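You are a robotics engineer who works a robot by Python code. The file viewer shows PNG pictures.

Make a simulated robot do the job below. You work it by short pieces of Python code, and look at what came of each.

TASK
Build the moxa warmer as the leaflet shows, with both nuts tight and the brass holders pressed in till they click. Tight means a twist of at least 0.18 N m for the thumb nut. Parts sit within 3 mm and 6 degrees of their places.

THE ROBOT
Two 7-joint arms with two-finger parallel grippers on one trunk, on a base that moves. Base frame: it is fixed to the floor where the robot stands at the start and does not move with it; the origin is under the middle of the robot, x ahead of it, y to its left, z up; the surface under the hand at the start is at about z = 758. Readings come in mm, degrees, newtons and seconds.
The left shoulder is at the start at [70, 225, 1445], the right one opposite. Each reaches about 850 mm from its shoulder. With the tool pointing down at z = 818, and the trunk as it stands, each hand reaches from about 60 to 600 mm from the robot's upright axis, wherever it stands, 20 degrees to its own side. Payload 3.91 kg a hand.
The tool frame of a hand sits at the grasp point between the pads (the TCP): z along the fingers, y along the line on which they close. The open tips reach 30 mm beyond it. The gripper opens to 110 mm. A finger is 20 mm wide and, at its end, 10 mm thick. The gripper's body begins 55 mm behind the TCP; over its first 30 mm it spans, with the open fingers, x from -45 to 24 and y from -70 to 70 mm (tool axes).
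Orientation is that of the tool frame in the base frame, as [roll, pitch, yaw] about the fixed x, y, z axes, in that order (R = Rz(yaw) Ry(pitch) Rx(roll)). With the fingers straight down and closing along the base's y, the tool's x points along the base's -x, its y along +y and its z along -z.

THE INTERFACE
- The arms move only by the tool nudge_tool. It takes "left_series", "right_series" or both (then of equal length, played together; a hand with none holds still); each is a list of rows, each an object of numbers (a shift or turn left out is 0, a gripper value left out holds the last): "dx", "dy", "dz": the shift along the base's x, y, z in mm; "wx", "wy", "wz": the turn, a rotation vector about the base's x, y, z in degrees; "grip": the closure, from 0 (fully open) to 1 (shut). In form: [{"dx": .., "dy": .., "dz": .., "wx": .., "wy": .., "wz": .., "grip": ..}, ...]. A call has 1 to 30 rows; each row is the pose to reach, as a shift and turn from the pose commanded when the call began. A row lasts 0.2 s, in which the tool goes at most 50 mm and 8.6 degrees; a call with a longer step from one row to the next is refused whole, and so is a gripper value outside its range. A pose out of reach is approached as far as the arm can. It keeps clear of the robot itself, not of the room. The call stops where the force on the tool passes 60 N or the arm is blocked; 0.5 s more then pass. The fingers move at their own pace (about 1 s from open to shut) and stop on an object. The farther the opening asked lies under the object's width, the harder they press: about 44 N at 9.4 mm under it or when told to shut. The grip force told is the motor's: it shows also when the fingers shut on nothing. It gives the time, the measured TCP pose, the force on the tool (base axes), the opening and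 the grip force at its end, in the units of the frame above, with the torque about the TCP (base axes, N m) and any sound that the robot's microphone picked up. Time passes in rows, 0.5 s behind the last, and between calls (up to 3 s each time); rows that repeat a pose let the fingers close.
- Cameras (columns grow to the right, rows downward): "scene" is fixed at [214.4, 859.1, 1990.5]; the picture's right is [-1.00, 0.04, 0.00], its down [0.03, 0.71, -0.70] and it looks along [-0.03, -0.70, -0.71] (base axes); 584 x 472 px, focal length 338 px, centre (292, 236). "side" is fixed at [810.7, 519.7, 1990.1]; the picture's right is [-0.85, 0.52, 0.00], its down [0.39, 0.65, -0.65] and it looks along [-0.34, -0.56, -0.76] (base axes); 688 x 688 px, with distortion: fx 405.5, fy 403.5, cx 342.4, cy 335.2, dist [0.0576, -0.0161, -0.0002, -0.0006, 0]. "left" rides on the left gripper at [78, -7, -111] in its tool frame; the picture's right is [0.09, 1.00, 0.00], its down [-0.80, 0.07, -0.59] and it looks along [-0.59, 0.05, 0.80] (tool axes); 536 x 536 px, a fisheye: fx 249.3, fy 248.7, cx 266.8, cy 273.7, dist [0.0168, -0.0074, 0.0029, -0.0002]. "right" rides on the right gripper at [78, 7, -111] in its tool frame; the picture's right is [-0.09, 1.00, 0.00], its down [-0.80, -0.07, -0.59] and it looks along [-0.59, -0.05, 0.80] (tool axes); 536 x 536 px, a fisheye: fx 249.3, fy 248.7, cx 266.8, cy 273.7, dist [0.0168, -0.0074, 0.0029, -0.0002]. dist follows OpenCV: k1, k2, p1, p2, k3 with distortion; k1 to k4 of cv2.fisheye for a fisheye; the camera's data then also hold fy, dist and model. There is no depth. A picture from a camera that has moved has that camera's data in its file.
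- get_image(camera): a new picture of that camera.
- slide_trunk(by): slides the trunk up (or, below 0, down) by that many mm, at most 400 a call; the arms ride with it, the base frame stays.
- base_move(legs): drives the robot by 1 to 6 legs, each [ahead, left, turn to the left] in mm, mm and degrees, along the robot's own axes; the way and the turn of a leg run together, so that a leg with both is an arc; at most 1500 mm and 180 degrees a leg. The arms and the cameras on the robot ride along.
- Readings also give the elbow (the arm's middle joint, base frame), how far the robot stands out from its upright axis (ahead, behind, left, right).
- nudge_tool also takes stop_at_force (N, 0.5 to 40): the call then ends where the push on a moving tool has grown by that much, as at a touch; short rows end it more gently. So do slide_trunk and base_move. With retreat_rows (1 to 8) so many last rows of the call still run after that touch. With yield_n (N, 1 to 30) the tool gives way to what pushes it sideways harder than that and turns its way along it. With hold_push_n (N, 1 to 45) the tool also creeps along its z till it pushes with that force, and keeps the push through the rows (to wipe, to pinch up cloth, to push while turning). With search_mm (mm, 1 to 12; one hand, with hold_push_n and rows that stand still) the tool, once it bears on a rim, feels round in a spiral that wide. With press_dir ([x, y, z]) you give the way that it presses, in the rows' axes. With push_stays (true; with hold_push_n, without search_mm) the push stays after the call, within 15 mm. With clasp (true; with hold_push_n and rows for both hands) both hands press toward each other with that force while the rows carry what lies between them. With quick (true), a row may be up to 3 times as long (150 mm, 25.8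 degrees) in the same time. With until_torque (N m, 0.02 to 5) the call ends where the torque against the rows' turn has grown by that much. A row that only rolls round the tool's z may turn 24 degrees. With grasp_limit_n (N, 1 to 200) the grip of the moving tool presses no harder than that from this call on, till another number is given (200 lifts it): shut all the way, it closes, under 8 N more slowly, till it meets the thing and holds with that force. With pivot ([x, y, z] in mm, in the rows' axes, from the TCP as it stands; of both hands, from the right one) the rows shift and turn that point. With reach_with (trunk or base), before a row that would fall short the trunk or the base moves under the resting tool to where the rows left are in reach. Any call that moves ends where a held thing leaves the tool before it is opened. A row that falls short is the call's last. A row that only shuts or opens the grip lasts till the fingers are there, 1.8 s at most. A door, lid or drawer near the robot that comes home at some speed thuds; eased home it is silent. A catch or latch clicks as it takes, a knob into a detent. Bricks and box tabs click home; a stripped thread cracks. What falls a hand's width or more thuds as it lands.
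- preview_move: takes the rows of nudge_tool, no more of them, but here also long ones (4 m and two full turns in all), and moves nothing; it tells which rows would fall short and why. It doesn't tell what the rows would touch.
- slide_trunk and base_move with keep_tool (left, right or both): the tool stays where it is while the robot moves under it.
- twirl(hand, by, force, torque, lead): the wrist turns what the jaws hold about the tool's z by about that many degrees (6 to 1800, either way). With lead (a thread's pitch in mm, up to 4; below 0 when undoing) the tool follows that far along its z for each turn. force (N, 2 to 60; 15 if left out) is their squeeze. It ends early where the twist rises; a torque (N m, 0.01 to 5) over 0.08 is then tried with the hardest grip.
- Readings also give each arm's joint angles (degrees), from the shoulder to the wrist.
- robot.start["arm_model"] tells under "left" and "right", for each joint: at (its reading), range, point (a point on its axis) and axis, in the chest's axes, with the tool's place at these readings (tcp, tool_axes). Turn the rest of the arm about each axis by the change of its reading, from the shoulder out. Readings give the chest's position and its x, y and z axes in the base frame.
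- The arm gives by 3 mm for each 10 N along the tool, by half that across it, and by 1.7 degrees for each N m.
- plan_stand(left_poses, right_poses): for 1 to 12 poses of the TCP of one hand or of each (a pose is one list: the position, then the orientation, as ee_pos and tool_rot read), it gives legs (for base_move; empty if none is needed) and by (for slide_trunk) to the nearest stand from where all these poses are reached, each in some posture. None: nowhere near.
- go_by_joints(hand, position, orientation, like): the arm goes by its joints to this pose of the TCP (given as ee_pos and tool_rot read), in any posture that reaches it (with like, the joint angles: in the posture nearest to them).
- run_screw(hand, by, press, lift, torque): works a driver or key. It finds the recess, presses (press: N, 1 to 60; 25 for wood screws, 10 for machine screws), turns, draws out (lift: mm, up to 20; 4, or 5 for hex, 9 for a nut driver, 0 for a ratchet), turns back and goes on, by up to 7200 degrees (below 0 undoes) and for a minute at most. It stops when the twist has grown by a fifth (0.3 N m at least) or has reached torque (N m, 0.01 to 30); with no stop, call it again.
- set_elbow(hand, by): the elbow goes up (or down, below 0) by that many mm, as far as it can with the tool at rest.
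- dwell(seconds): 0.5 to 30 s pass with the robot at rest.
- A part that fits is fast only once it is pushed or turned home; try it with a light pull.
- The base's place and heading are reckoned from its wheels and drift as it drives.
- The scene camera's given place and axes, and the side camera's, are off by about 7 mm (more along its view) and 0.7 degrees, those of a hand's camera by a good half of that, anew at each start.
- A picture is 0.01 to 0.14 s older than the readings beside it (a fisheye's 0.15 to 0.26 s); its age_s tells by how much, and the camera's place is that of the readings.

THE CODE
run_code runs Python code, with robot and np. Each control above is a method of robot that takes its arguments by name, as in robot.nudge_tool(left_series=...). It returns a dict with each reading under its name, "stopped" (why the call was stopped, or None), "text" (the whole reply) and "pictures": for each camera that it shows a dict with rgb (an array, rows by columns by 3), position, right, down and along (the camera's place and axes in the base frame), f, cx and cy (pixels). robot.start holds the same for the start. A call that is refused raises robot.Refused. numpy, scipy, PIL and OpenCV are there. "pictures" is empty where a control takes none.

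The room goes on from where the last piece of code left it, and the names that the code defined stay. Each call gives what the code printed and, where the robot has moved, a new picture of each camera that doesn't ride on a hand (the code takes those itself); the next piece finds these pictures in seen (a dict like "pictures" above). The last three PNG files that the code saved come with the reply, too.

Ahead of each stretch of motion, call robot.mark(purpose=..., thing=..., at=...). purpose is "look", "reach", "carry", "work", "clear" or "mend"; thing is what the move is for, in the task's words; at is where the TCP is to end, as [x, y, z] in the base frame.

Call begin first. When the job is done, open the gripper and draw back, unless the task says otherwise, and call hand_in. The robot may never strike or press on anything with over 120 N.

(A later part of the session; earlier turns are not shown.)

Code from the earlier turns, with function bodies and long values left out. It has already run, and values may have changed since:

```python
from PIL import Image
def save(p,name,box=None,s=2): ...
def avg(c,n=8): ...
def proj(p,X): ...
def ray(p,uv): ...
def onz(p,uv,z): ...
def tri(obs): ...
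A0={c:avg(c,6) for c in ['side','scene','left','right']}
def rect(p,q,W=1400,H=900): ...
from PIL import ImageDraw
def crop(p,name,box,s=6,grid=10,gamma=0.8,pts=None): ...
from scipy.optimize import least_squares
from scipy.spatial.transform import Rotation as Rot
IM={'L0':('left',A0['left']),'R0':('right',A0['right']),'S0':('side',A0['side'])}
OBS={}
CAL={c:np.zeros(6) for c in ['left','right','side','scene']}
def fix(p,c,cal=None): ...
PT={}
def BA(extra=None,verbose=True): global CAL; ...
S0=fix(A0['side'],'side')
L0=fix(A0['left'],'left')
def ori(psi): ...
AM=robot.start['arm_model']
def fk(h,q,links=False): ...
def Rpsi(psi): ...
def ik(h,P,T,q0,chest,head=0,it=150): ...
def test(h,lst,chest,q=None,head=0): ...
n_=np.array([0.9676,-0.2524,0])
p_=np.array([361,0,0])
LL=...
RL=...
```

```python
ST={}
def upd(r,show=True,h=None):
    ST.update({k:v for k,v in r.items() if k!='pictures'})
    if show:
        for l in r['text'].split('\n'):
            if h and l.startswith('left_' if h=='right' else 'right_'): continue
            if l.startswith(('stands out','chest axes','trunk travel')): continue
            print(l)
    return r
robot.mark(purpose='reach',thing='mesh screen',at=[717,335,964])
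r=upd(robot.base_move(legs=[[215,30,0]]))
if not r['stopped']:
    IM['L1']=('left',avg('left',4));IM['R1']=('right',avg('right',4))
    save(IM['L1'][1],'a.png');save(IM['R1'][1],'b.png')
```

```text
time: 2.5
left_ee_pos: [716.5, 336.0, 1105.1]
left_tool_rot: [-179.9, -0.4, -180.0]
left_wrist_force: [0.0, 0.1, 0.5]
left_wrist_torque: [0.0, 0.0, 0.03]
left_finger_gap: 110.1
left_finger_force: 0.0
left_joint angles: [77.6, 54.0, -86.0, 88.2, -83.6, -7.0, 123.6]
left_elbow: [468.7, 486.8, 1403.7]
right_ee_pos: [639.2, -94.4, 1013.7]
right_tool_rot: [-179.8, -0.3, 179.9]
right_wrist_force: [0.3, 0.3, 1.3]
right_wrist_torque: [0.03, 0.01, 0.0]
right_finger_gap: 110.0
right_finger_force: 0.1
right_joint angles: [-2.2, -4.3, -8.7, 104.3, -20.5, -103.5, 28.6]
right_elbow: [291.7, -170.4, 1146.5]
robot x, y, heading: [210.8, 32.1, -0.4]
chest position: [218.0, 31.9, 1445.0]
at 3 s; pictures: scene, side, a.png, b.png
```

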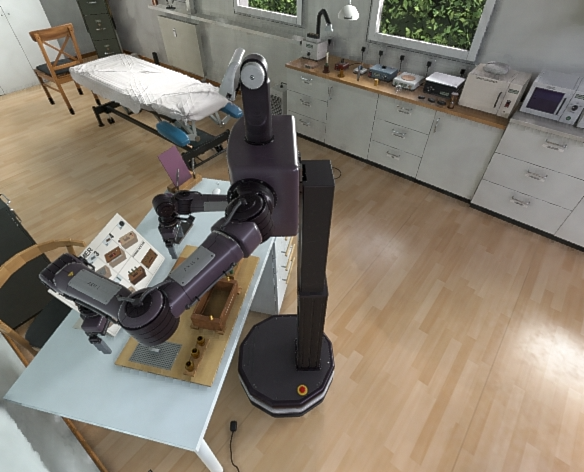

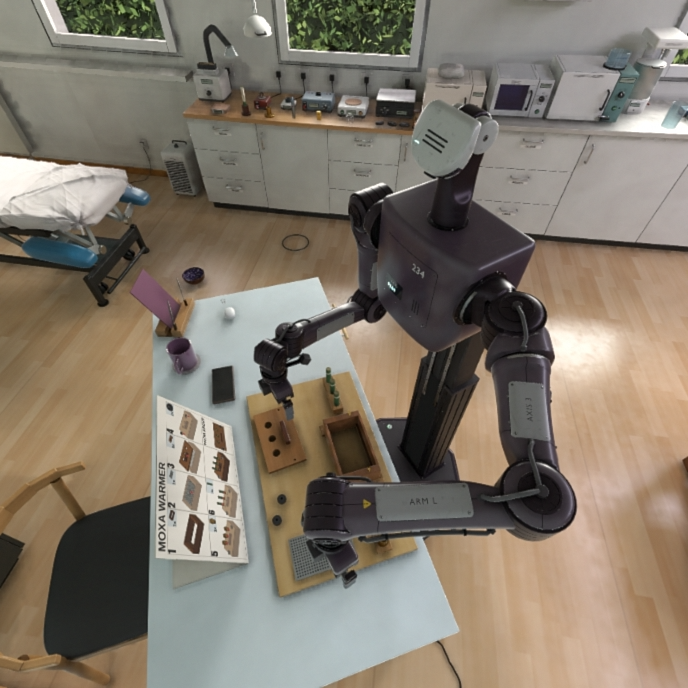

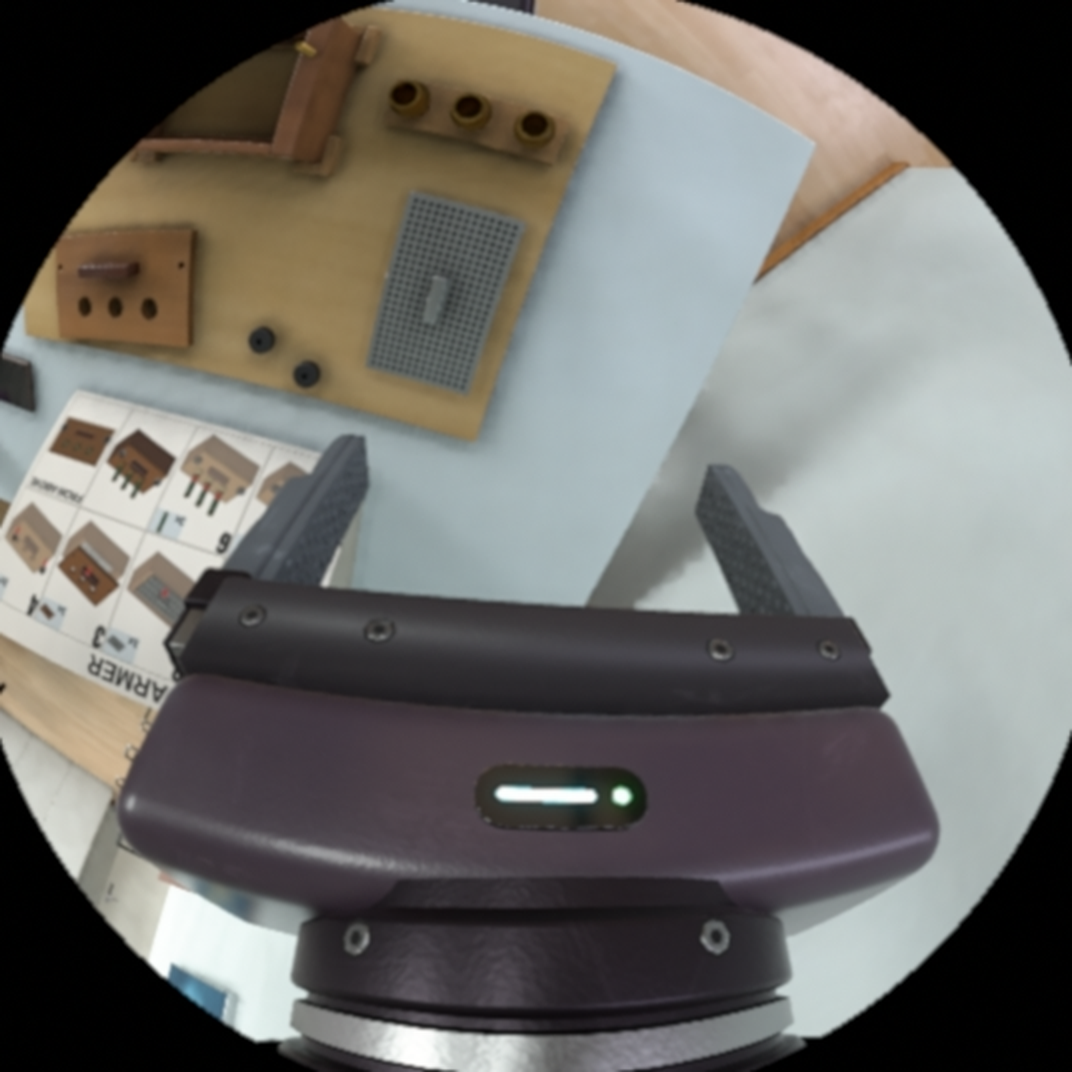

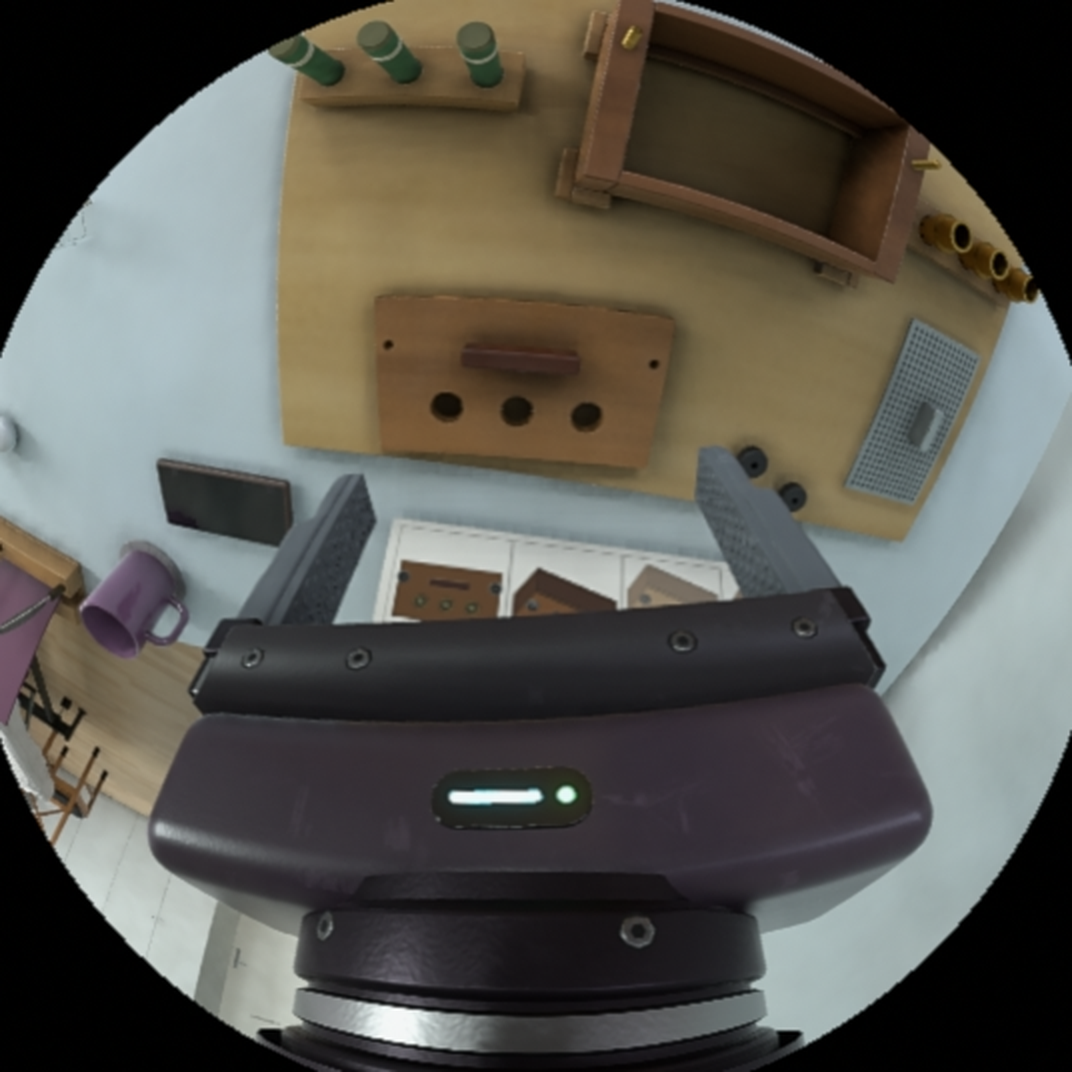

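```python
r=upd(robot.slide_trunk(by=-135))
IM['L2']=('left',avg('left',4));IM['R2']=('right',avg('right',4))
save(IM['L2'][1],'a.png');save(IM['R2'][1],'b.png')
im=Image.fromarray(IM['L1'][1]['rgb']).crop((0,185,170,350)).rotate(180).resize((1190,1155),Image.LANCZOS);im.save('c.png')
```

```text
time: 4.8
left_ee_pos: [713.4, 334.9, 969.8]
left_tool_rot: [-179.9, -0.1, -180.0]
left_wrist_force: [0.2, 0.8, 0.1]
left_wrist_torque: [0.01, 0.01, -0.03]
left_finger_gap: 110.1
left_finger_force: 0.0
left_joint angles: [77.5, 54.0, -85.7, 88.2, -83.8, -7.1, 123.6]
left_elbow: [471.6, 486.6, 1269.6]
right_ee_pos: [636.6, -95.3, 880.2]
right_tool_rot: [-179.8, -0.2, -180.0]
right_wrist_force: [0.0, -0.6, 0.1]
right_wrist_torque: [-0.02, 0.02, 0.01]
right_finger_gap: 110.0
right_finger_force: 0.1
right_joint angles: [-2.1, -4.4, -8.8, 104.4, -20.2, -103.6, 28.2]
right_elbow: [289.3, -167.5, 1010.7]
robot x, y, heading: [210.7, 32.1, -0.3]
chest position: [216.8, 33.4, 1310.2]
at 5 s; pictures: scene, side, a.png, b.png, c.png
```

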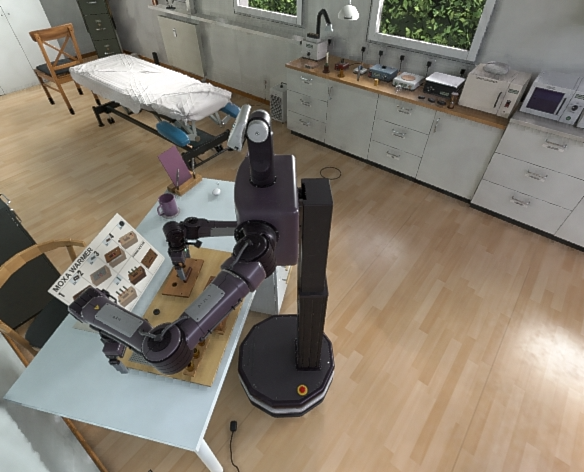

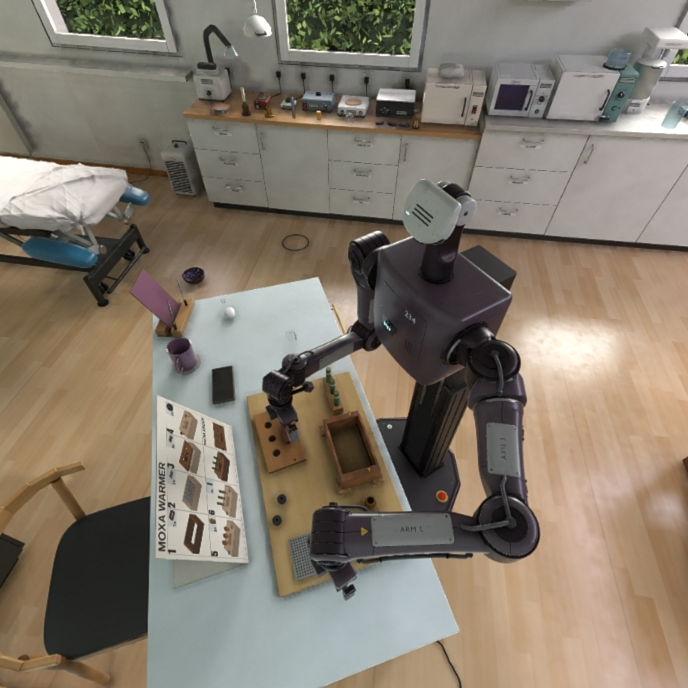

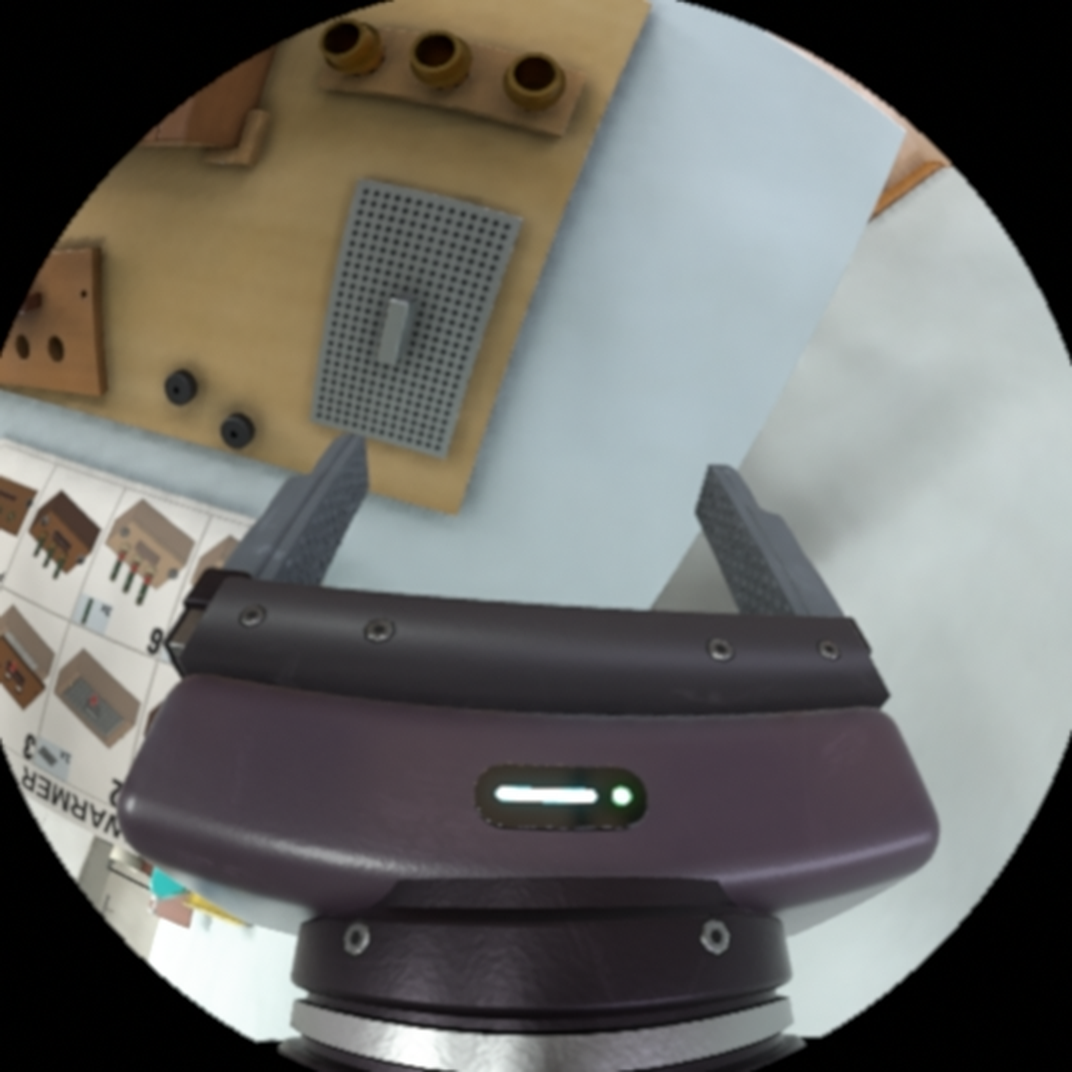

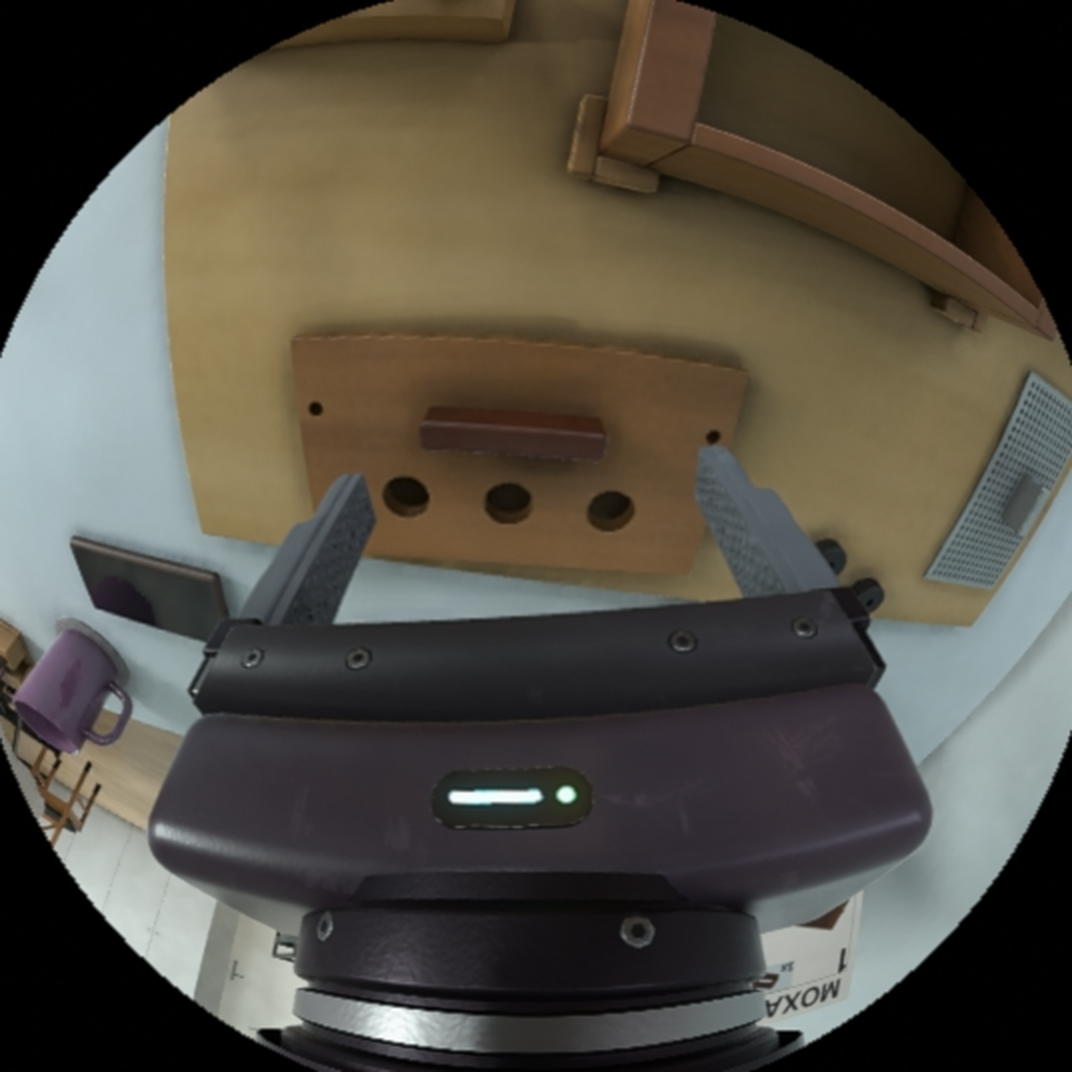

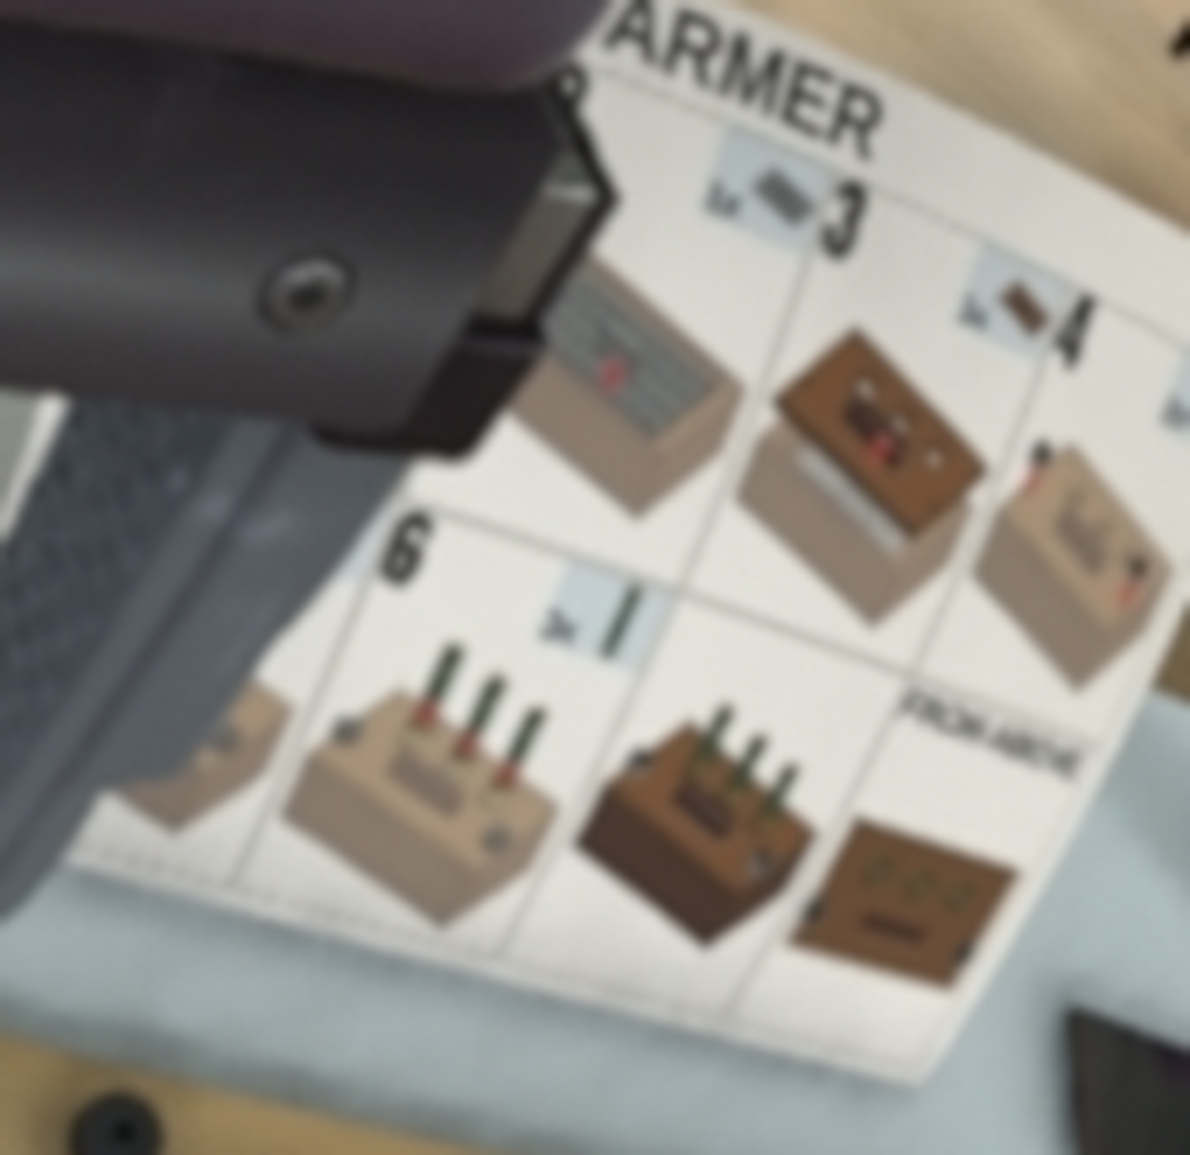

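```python
PT['nA']=np.array([742.2,74,781]);PT['fo_np']=np.array([464.5,170.7,836]);PT['lc_fm']=np.array([706,-221,778.]);PT['lc_fp']=np.array([741,-15,778.])
PT['mat_fp']=onz(S0,(278.9,596.8),766);PT['mat_fm']=onz(S0,(246,396),766)
PO={}
def cam(i):
    c,p=IM[i];q=fix(p,c)
    return pose_adj(q,PO[i],p) if i in PO else q
def pose_adj(q,v,p):
    R=Rot.from_rotvec(np.radians(v[3:])).as_matrix();q=dict(q)
    q['position']=q['position']+v[:3]
    for k in ('right','down','along'): q[k]=R@q[k]
    return q
SH={}
def sheet(i,names,fn,hw=12,s=10,nc=5):
    p=cam(i);W=2*hw*s;nr=(len(names)+nc-1)//nc
    out=Image.new('RGB',(W*nc,W*nr));d=ImageDraw.Draw(out);info={}
    big=np.pad(p['rgb'],((60,60),(60,60),(0,0)))
    for j,n in enumerate(names):
        uv=proj(p,PT[n]);x0,y0=np.clip(np.round(uv).astype(int),-20,p['rgb'].shape[0]+20)-hw
        a=big[y0+60:y0+60+2*hw,x0+60:x0+60+2*hw].astype(float)
        lo,hi=a.min(),a.max();a=((a-lo)/(hi-lo+1)*255).astype(np.uint8)
        X,Y=(j%nc)*W,(j//nc)*W
        out.paste(Image.fromarray(a).resize((W,W),Image.BICUBIC),(X,Y))
        u,v=(uv-[x0,y0]+.5)*s+[X,Y]
        d.ellipse([u-1.5,v-1.5,u+1.5,v+1.5],fill=(0,255,255));d.text((X+3,Y+3),f'{n} {u:.0f},{v:.0f}',fill=(255,0,0));d.rectangle([X,Y,X+W,Y+W],outline=(255,255,255))
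        info[n]=(x0,y0,X,Y,s)
    SH.setdefault(i,{}).update(info);out.save(fn)
def pick(i,sg=0.5,**kw):
    for n,(u,v) in kw.items():
        x0,y0,X,Y,s=SH[i][n];OBS.setdefault(i,{})[n]=((u-X)/s-.5+x0,(v-Y)/s-.5+y0,sg)
sheet('R1','k2 k3 sb_m st_m sb_p st_p fo_fm fo_fp fi_fm fi_fp fi_np h1 h2 lh_m lh_p lb1 lb2 lb3 lc_nm lc_np m_nm m_np m_fm m_fp nA nB mat_fm mat_fp lc_fm lc_fp'.split(),'a.png',nc=6,hw=11)
sheet('L1','sb_p st_p fo_fp fi_fp h1 h2 h3 lh_m lh_p lb1 lb2 lb3 lc_np m_nm m_np m_fm m_fp nA nB mat_np mat_fp tab lc_fp'.split(),'b.png',nc=6,hw=11)
sheet('L2','h1 h2 h3 lh_p lb2 lb3 lc_np m_nm m_np m_fm m_fp nA nB mat_fp lc_fp'.split(),'c.png',nc=5,hw=13)
```

```text
at 5 s; pictures: a.png, b.png, c.png
```

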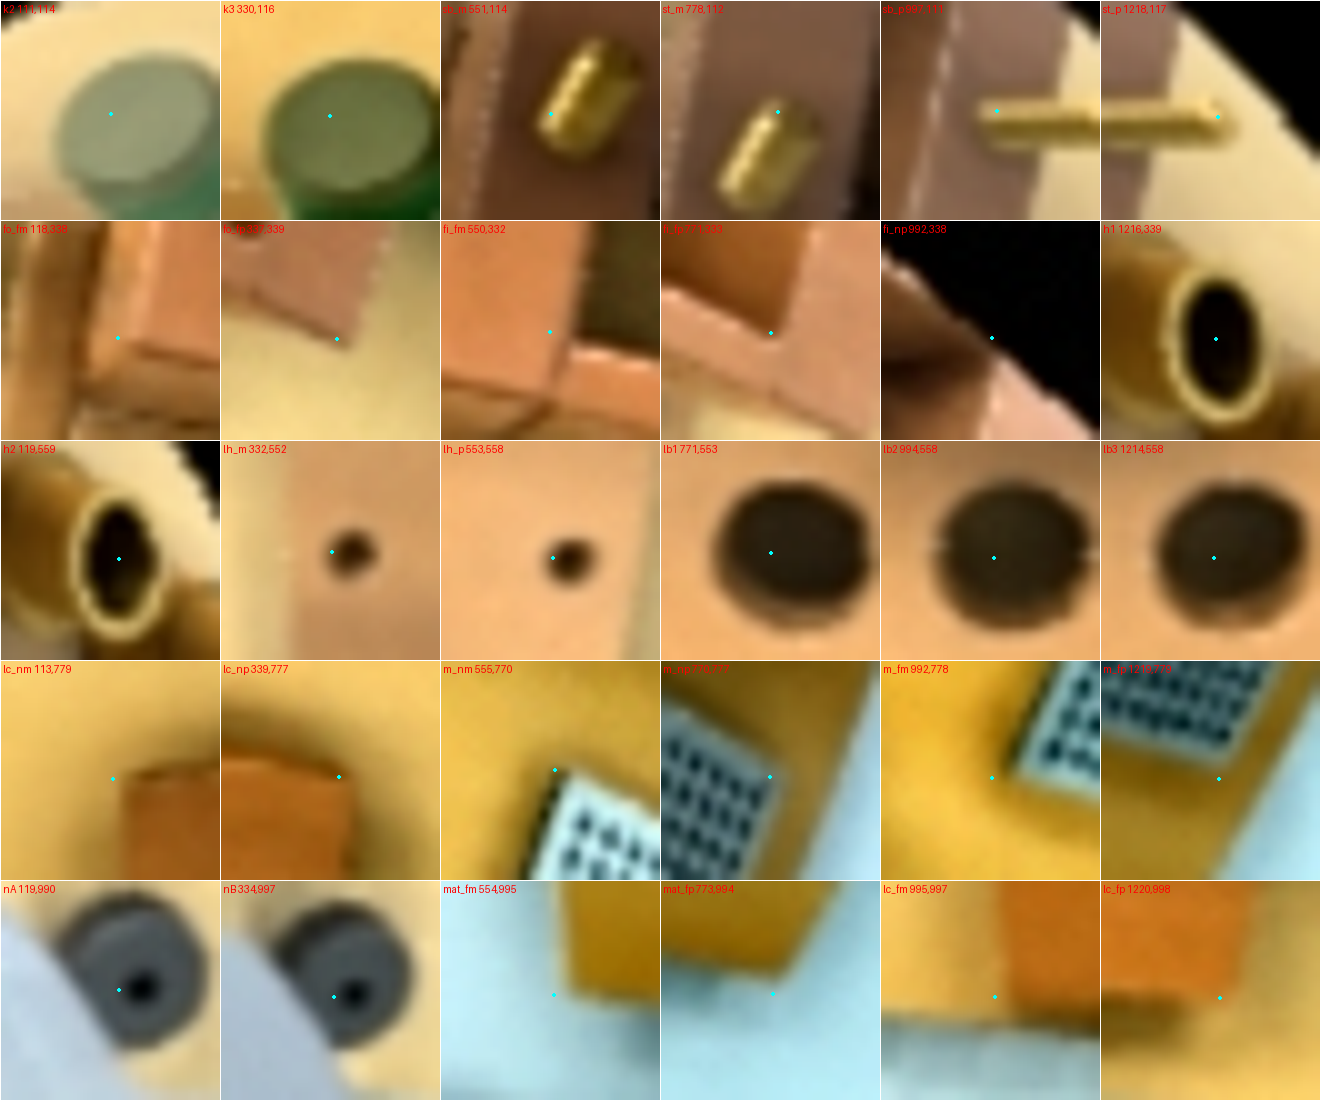

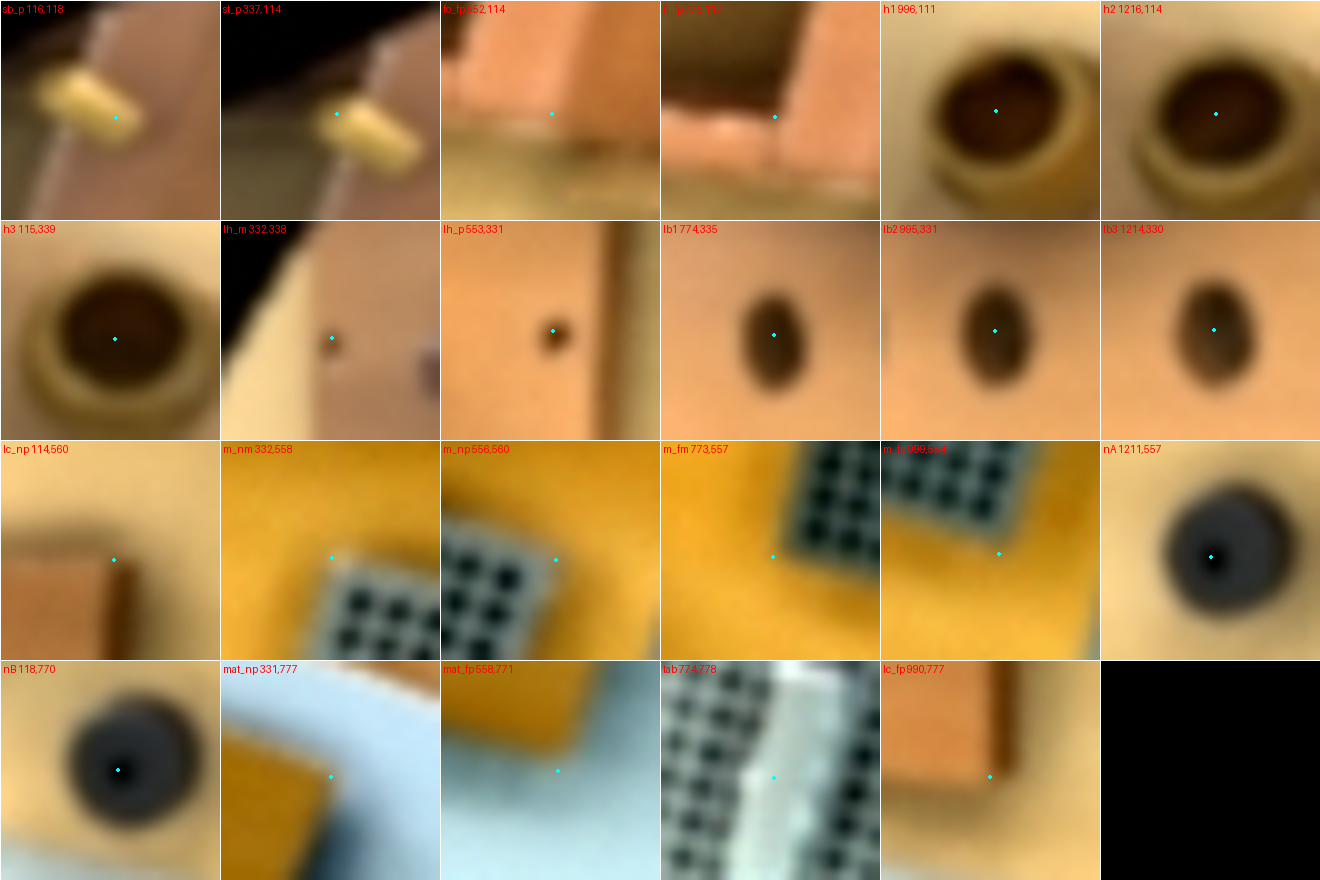

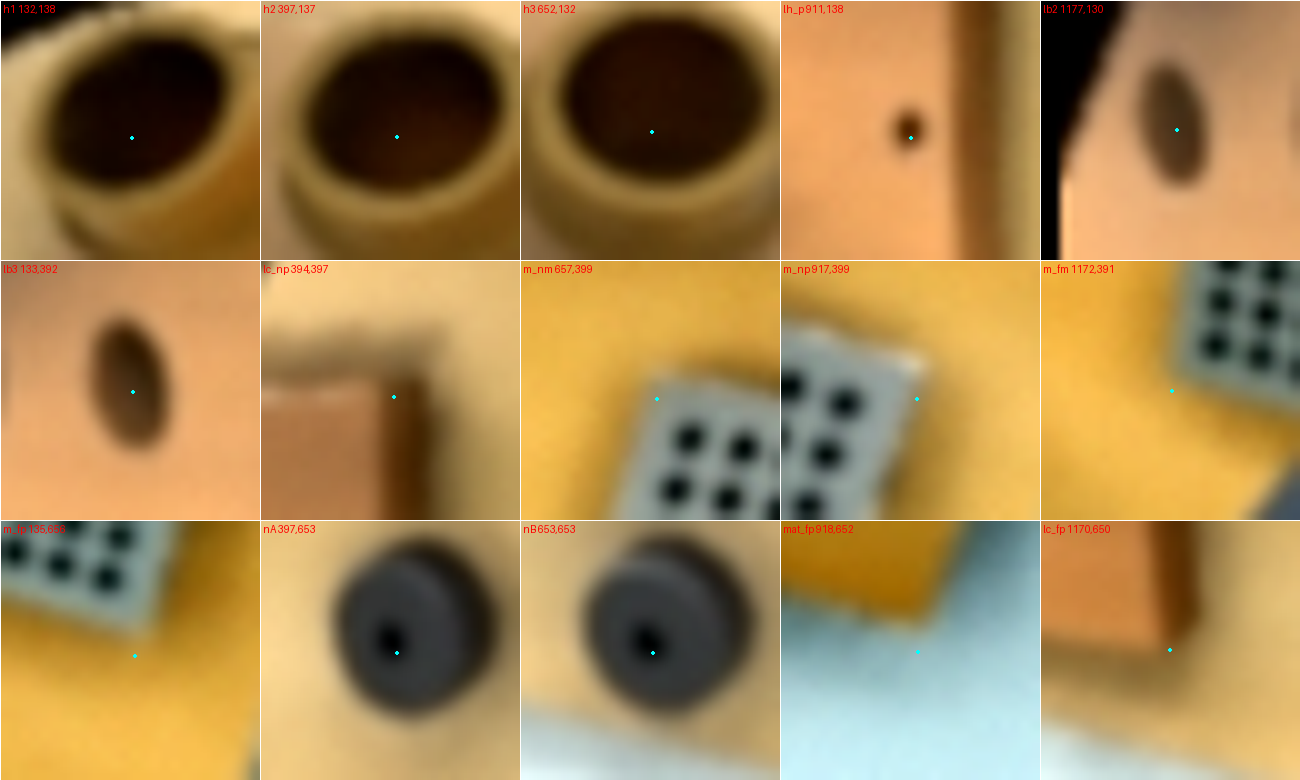

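```python
pick('R1',k2=(134,118),k3=(349,122),sb_m=(572,132),st_m=(789,128),sb_p=(992,124),st_p=(1220,124),fo_fm=(133,341),fo_fp=(349,349),fi_fm=(573,342),fi_fp=(781,338),h1=(1219,340),h2=(117,558),
 lh_m=(351,555),lh_p=(570,562),lb1=(795,557),lb2=(1013,558),lb3=(1233,557),lc_nm=(124,779),lc_np=(358,782),m_nm=(565,768),m_np=(790,769),m_fm=(1010,778),m_fp=(1233,772),nA=(141,987),nB=(354,993),mat_fm=(570,995),mat_fp=(787,981),lc_fp=(1234,996))
pick('L1',sb_p=(121,123),st_p=(340,122),fi_fp=(780,119),h1=(999,109),h2=(1222,112),h3=(123,333),lh_m=(330,345),lh_p=(555,335),lb1=(775,341),lb2=(997,336),lb3=(1216,334),lc_np=(112,558),m_nm=(336,556),m_np=(563,555),m_fm=(778,553),m_fp=(1007,550),nA=(1213,558),nB=(121,771),mat_np=(338,770),mat_fp=(567,761),lc_fp=(990,786))
pick('L2',h1=(136,113),h2=(404,114),h3=(664,99),lh_p=(909,130),lb2=(1175,124),lb3=(130,384),lc_np=(380,378),m_nm=(656,374),m_np=(924,366),m_fm=(1166,373),m_fp=(141,633),nA=(391,640),nB=(648,640),mat_fp=(926,634),lc_fp=(1165,651))
OBS['S0'].update(nA=(281.1,497.9),lc_fp=(268.6,472.3),lc_fm=(253,415.3),mat_fm=(246,396),mat_fp=(278.9,596.8))
sheet('R2','fo_fm fi_fm lh_m lh_p lb1 lb2 lb3 lc_nm lc_np lc_fp m_nm m_fm nB mat_fm mat_fp'.split(),'a.png',nc=5,hw=16,s=8)
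def toolpts(h,pts,r=None):
    r=r or ST
    R=Rot.from_euler('xyz',r[h+'_tool_rot'],degrees=True).as_matrix()
    return np.array(r[h+'_ee_pos'])+np.atleast_2d(pts)@R.T
def fingers(h,gap):
    out=[]
    for s in (-1,1):
        y=s*gap/2
        out.append(toolpts(h,[[10,y,-20],[10,y,30],[-10,y,30],[-10,y,-20]]));out.append(toolpts(h,[[10,y,30],[10,y+s*10,30],[10,y+s*10,10]]))
    return out
crop(cam('L2'),'b.png',(120,200,420,310),4,pts=fingers('left',110))
crop(cam('R2'),'c.png',(120,200,420,310),4,pts=fingers('right',110))
```

```text
at 5 s; pictures: a.png, b.png, c.png
```

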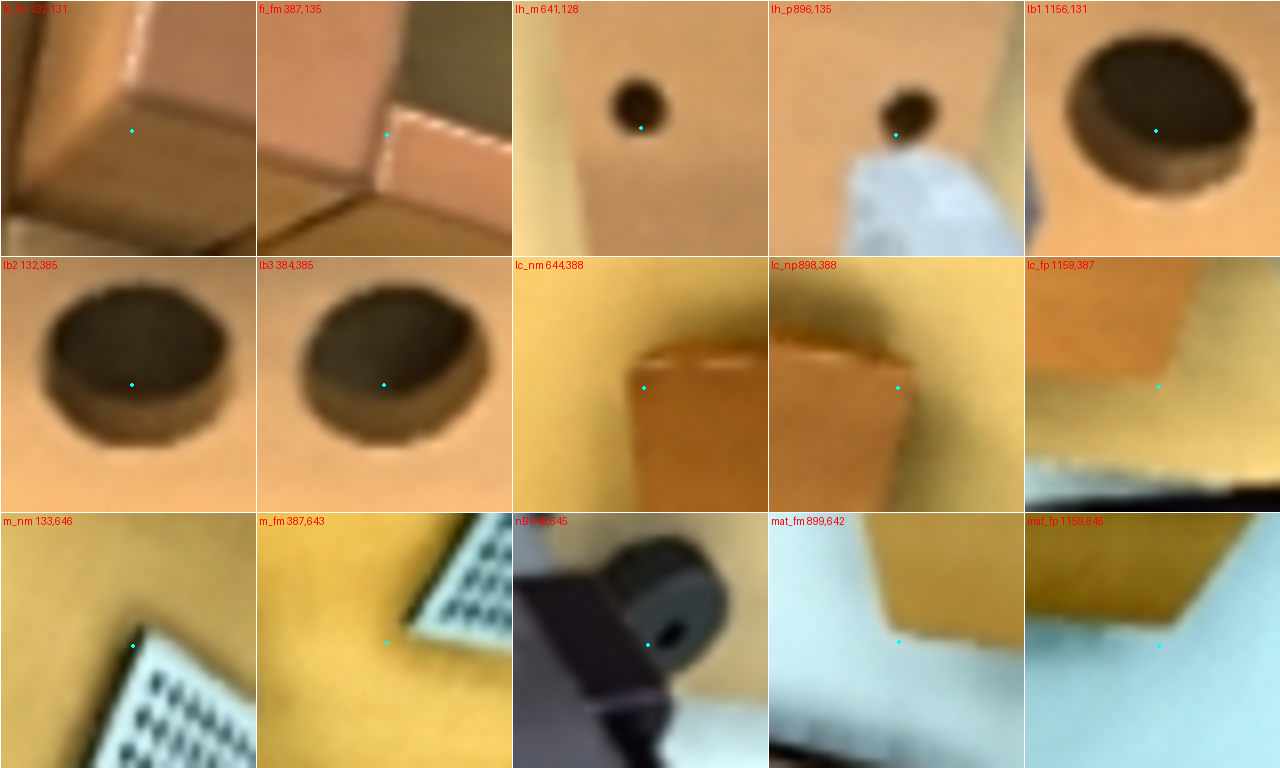

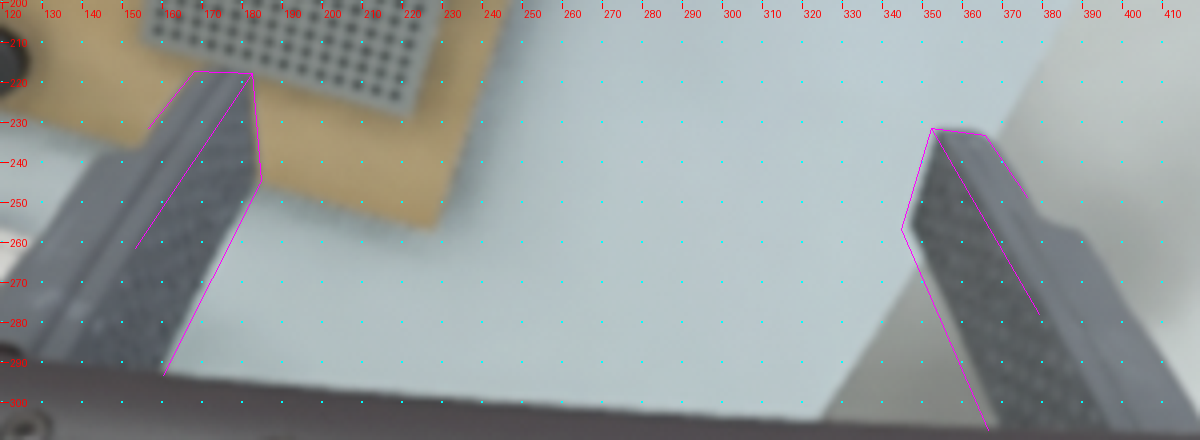

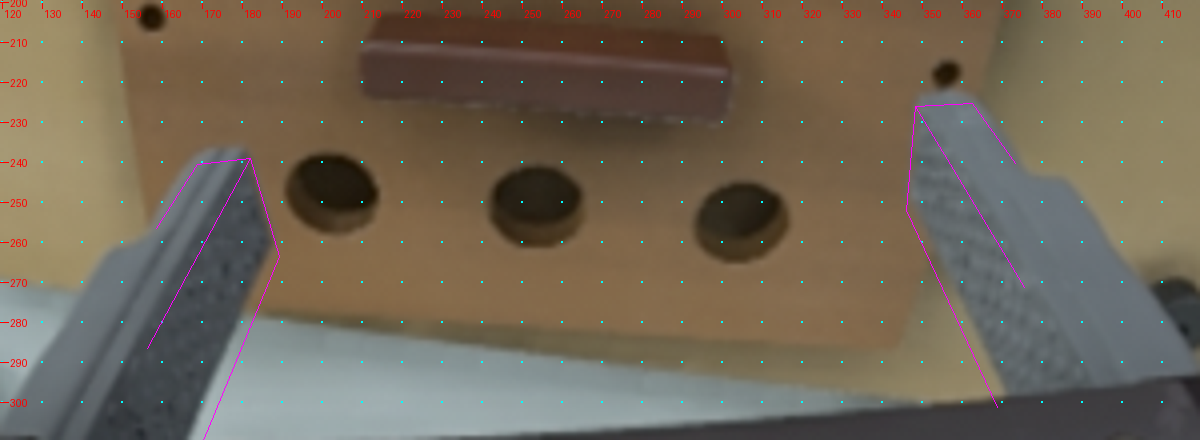

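```python
pick('R2',fo_fm=(125,98),fi_fm=(393,103),lh_m=(638,106),lh_p=(908,116),lb1=(1160,115),lb2=(138,367),lb3=(396,366),lc_nm=(626,370),lc_np=(918,372),lc_fp=(1167,378),m_nm=(145,625),m_fm=(406,631),nB=(670,634),mat_fm=(889,632),mat_fp=(1176,631))
FT=np.array([[10,-55,30],[-10,-55,30],[10,55,30],[-10,55,30.]])
FUV={'left':np.array([(181.3,217),(183.8,243),(353.7,231.7),(346.8,255.5)]),'right':np.array([(181,236.5),(187.7,260),(348.3,223),(346.3,248.5)])}
def totool(h,p):
    R=Rot.from_euler('xyz',ST[h+'_tool_rot'],degrees=True).as_matrix();q=dict(p)
    q['position']=R.T@(p['position']-ST[h+'_ee_pos'])
    for k in ('right','down','along'): q[k]=R.T@p[k]
    return q
TC={'left':totool('left',IM['L2'][1]),'right':totool('right',IM['R2'][1])}
for h in TC: print({k:np.round(TC[h][k],4).tolist() for k in ('position','right','down','along')})
ODO=np.zeros(3);OLD={'L0','R0'}
def odo_adj(q,o):
    R=Rot.from_euler('z',o[2],degrees=True).as_matrix();q=dict(q);c=np.array([210,30,0])
    q['position']=R@(q['position']-c)+c+[o[0],o[1],0]
    for k in ('right','down','along'): q[k]=R@q[k]
    return q
def cam(i,cal=None,po=None,odo=None):
    c,p=IM[i];q=fix(p,c,cal);po=PO if po is None else po
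    if i in po: q=pose_adj(q,po[i],p)
    if i in OLD or c in('side','scene'): q=odo_adj(q,ODO if odo is None else odo)
    return q
SAMEZ=[['fi_fm','fi_fp','fi_nm','fi_np','fo_fm','fo_fp','fo_nm'],['lb1','lb2','lb3','lh_m','lh_p'],['m_nm','m_np','m_fm','m_fp'],['h1','h2','h3'],['k1','k2','k3'],['nA','nB'],['st_m','st_p']]
def BA(verbose=True,only=None):
    global CAL,ODO
    names=sorted({n for o in OBS.values() for n in o if sum(n in o2 for o2 in OBS.values())>=2})
    x0=[tri([(cam(i),o[n][:2]) for i,o in OBS.items() if n in o])[0] for n in names]
    cams=['left','right','side','scene'];ims=[i for i in OBS if IM[i][0] in('left','right')];b=27+6*len(ims)
    def un(x): return {c:x[6*i:6*i+6] for i,c in enumerate(cams)},x[24:27],{n:x[27+6*i:33+6*i] for i,n in enumerate(ims)},{n:x[b+3*i:b+3+3*i] for i,n in enumerate(names)}
    def f(x):
        cal,odo,po,pt=un(x);r=[odo/[4,4,.4]]
        for c in cams:
            s=np.array([2.3,2.3,3,.3,.3,.3]) if c in('left','right') else np.array([4,4,7,.4,.4,.4])
            r.append(cal[c]/s)
        for h in TC:
            e=proj(fix(TC[h],h,cal),FT)-FUV[h];r+=[e.ravel()/1.2,e.mean(0)/.5]
        for i in ims: r.append(po[i]/[.6,.6,.6,.1,.1,.1])
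        for i,o in OBS.items():
            ns=[n for n in o if n in pt]
            if ns: r.append(((proj(cam(i,cal,po,odo),np.array([pt[n] for n in ns]))-np.array([o[n][:2] for n in ns]))/np.array([[o[n][2] if len(o[n])>2 else 0.5] for n in ns])).ravel())
        for g in SAMEZ:
            z=np.array([pt[n][2] for n in g if n in pt])
            if len(z): r.append((z-z.mean())/.4)
        return np.concatenate(r)
    s=least_squares(f,np.concatenate([CAL[c] for c in cams]+[ODO]+[PO.get(i,np.zeros(6)) for i in ims]+x0),loss='soft_l1',f_scale=1.5,max_nfev=15)
    CAL,ODO,po,pt=un(s.x);PT.update(pt);PO.update(po)
    sd=np.sqrt(np.diag(np.linalg.pinv(s.jac.T@s.jac)))
    for i,c in enumerate(cams[:3]): print(c,CAL[c],sd[6*i:6*i+6])
    print('odo',ODO,sd[24:27])
    for i in ims: print(i,PO[i])
    for j,n in enumerate(names):
        if only and not n.startswith(only): continue
        e={i:np.round(proj(cam(i),pt[n])-o[n][:2],1).tolist() for i,o in OBS.items() if n in o}
        print(n,pt[n].round(1),sd[b+3*j:b+3+3*j].round(1),len(e),{i:v for i,v in e.items() if np.hypot(*v)>.7})
BA()
```

```text
{'position': [77.195, -5.5949, -111.6558], 'right': [0.088, 0.9961, 0.0016], 'down': [-0.8005, 0.0717, -0.595], 'along': [-0.5927, 0.051, 0.8037]}
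{'position': [79.5915, 6.9089, -112.0477], 'right': [-0.0884, 0.9961, -0.0019], 'down': [-0.7991, -0.0721, -0.5968], 'along': [-0.5946, -0.0513, 0.8023]}
left [-1.31  1.78  3.38 -0.03 -0.06 -0.07] [0.52 0.53 0.98 0.16 0.15 0.11]
right [ 1.16  1.04  0.17  0.22  0.1  -0.13] [0.54 0.55 0.99 0.16 0.15 0.12]
side [ 0.03  3.5   2.02  0.15  0.06 -0.29] [3.41 3.91 2.65 0.17 0.15 0.17]
odo [-0.31  0.29  0.13] [1.01 1.06 0.11]
L0 [ 0.18  0.02  0.35 -0.06 -0.03  0.01]
R0 [-0.21 -0.05  0.03  0.04 -0.02  0.02]
R1 [-0.95 -0.49  0.61 -0.05  0.1  -0.01]
L1 [-0.55 -0.21 -0.17  0.02  0.1  -0.03]
L2 [ 0.43 -0.02 -0.11  0.02 -0.05  0.02]
R2 [ 1.33  0.92 -0.66  0.02 -0.03  0.01]
fi_fm [525.7 -36.8 837.2] [0.9 0.7 1.2] 5 {}
fi_fp [566.9 126.6 837.1] [0.9 0.8 1.2] 5 {}
fi_nm [426.1 -11.9 837.1] [1.1 1.  1.2] 3 {}
fi_np [467.4 151.8 837.1] [1.  1.  1.2] 3 {}
fo_fm [528.  -57.1 837. ] [0.9 0.7 1.2] 5 {}
fo_fp [578.9 143.2 836.9] [1.  0.9 1.2] 4 {'S0': [-0.4, 0.8]}
fo_nm [414.6 -28.2 836.9] [1.1 1.  1.2] 3 {}
h1 [533.4 222.9 817.6] [0.9 0.7 1.3] 6 {}
h2 [545.5 271.3 817.6] [1.  0.7 1.3] 6 {}
h3 [557.7 319.9 817.6] [1.  0.7 1.3] 5 {}
k1 [ 425.9 -201.   867.4] [1.3 1.2 1.4] 2 {}
k2 [ 437.8 -153.3  867.3] [1.1 1.  1.4] 4 {}
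k3 [ 450.1 -105.1  867.4] [1.  0.9 1.4] 4 {}
lb1 [ 677.7 -161.3  779.8] [1.2 1.  1.4] 5 {}
lb2 [ 686.7 -110.3  779.7] [1.1 0.9 1.4] 6 {}
lb3 [695.4 -59.3 779.7] [1.1 0.8 1.4] 6 {}
lc_fp [741.5 -13.2 779. ] [1.2 0.8 1.5] 5 {}
lc_nm [ 589.7 -199.9  777.9] [1.2 1.2 2.1] 5 {}
lc_np [624.    6.7 778.8] [1.  0.7 1.4] 7 {'L2': [0.4, 0.6]}
lh_m [ 624.7 -195.9  779.9] [1.2 1.1 1.4] 6 {}
lh_p [656.5  -9.3 779.8] [1.  0.7 1.4] 7 {}
m_fm [772.1 180.4 770.5] [1.1 0.8 1.4] 6 {}
m_fp [797.1 278.2 770.6] [1.3 0.9 1.4] 5 {'R1': [-0.7, -0.2]}
m_nm [610.  221.6 770.3] [1.  0.7 1.4] 7 {}
m_np [634.7 319.7 770.3] [1.1 0.8 1.4] 6 {'R0': [0.7, 0.2]}
mat_fm [ 694.7 -310.7  767.6] [1.8 2.4 2.9] 3 {}
mat_fp [846.8 287.  766.7] [1.4 0.9 1.7] 5 {}
mat_np [480.9 379.6 766.9] [1.3 1.  2. ] 4 {}
nA [741.1  76.5 783. ] [1.1 0.9 1.4] 4 {}
nB [777.  122.1 783. ] [1.1 0.8 1.3] 6 {}
sb_m [448.8 -27.9 837.9] [1.  0.9 1.5] 3 {}
sb_p [495.3 155.7 837.9] [0.9 0.9 1.4] 4 {'R0': [-0.8, 0.3]}
st_m [449.4 -27.5 860. ] [1.  0.9 1.2] 3 {}
st_p [496.  156.1 860.1] [0.9 0.8 1.2] 4 {}
tab [703.6 249.3 792.4] [1.5 1.1 2.7] 2 {}
at 5 s; pictures: none, as the robot has not moved
```

```python
r=robot.get_image(camera='left');print({k:v for k,v in r.items() if k!='pictures'})
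for i in ['L1','R1','L2','R2']: print(i,IM[i][1]['position'],IM[i][1]['along'].tolist(),IM[i][1]['right'].tolist())
print(r['pictures']['left']['position'])
for h,sg in (('left',-1),('right',1)):
    a=np.radians(5)*sg;t=np.radians(36.45)
    e=np.array([np.cos(a),np.sin(a),0])
    TC[h]['position']=np.array([78,6.82*sg,-111.]);TC[h]['right']=np.array([-np.sin(a),np.cos(a),0])
    TC[h]['along']=-np.sin(t)*e+[0,0,np.cos(t)];TC[h]['down']=np.cross(TC[h]['along'],TC[h]['right'])
    print(TC[h]['right'].tolist(),TC[h]['down'].tolist(),TC[h]['along'].tolist())
BA(only=('m_','fi_','st','lh'))
```

```text
{'stopped': None, 'text': 'taken', 'taken': ''}
L1 [ 640.4  330.8 1216.1] [0.5887, 0.0485, -0.8069] [-0.0873, 0.9962, -0.0039]
R1 [ 560.3  -86.2 1125.3] [0.59, -0.0533, -0.8057] [0.0882, 0.9961, -0.0014]
L2 [ 636.4  329.5 1081.6] [0.5913, 0.0496, -0.8048] [-0.088, 0.9961, -0.0032]
R2 [557.4 -88.  992.5] [0.5918, -0.0541, -0.8042] [0.0884, 0.9961, -0.0019]
[ 636.4  329.5 1081.6]
[0.08715574274765817, 0.9961946980917455, 0.0] [-0.8013147431302379, 0.07010595594008359, -0.5941210629020387] [-0.5918602528876433, 0.05178106251925531, 0.8043756352700845]
[-0.08715574274765817, 0.9961946980917455, 0.0] [-0.8013147431302379, -0.07010595594008359, -0.5941210629020387] [-0.5918602528876433, -0.05178106251925531, 0.8043756352700845]
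left [-0.22  3.15  3.11 -0.01 -0.13  0.02] [0.52 0.54 0.99 0.16 0.15 0.11]
right [ 1.44  0.84 -0.9   0.21  0.04 -0.04] [0.54 0.54 0.99 0.16 0.15 0.12]
side [-0.1   3.22 -0.67  0.15  0.1  -0.18] [3.41 3.84 2.65 0.17 0.15 0.17]
odo [-0.7   0.67  0.13] [1.   1.06 0.11]
L0 [ 0.06  0.01  0.4  -0.07 -0.02 -0.  ]
R0 [-0.11 -0.04  0.04  0.04 -0.03  0.02]
R1 [-0.78 -0.46  0.68 -0.04  0.09 -0.01]
L1 [-0.61 -0.22 -0.14  0.01  0.1  -0.04]
L2 [ 0.35 -0.06 -0.19  0.03 -0.04  0.01]
R2 [ 1.59  0.99 -0.78  0.02 -0.02  0.01]
fi_fm [525.3 -36.2 837.5] [0.9 0.7 1.2] 5 {}
fi_fp [566.9 127.5 837.4] [0.9 0.8 1.2] 5 {}
fi_nm [425.6 -11.1 837.3] [1.1 1.  1.2] 3 {}
fi_np [467.3 153.  837.4] [1.  1.  1.2] 3 {}
lh_m [ 624.1 -195.8  780.1] [1.2 1.1 1.4] 6 {}
lh_p [656.4  -8.9 780. ] [1.  0.7 1.4] 7 {}
m_fm [772.6 181.  770.7] [1.1 0.8 1.4] 6 {}
m_fp [797.8 278.9 770.8] [1.3 0.9 1.4] 5 {'R1': [-0.7, -0.2]}
m_nm [610.2 222.6 770.6] [1.  0.7 1.4] 7 {}
m_np [635.3 320.9 770.6] [1.1 0.8 1.4] 6 {'R0': [0.7, 0.2]}
st_m [448.8 -26.7 860.3] [1.  0.9 1.2] 3 {}
st_p [495.9 157.1 860.4] [0.9 0.8 1.2] 4 {}
at 5 s; pictures: none, as the robot has not moved
```

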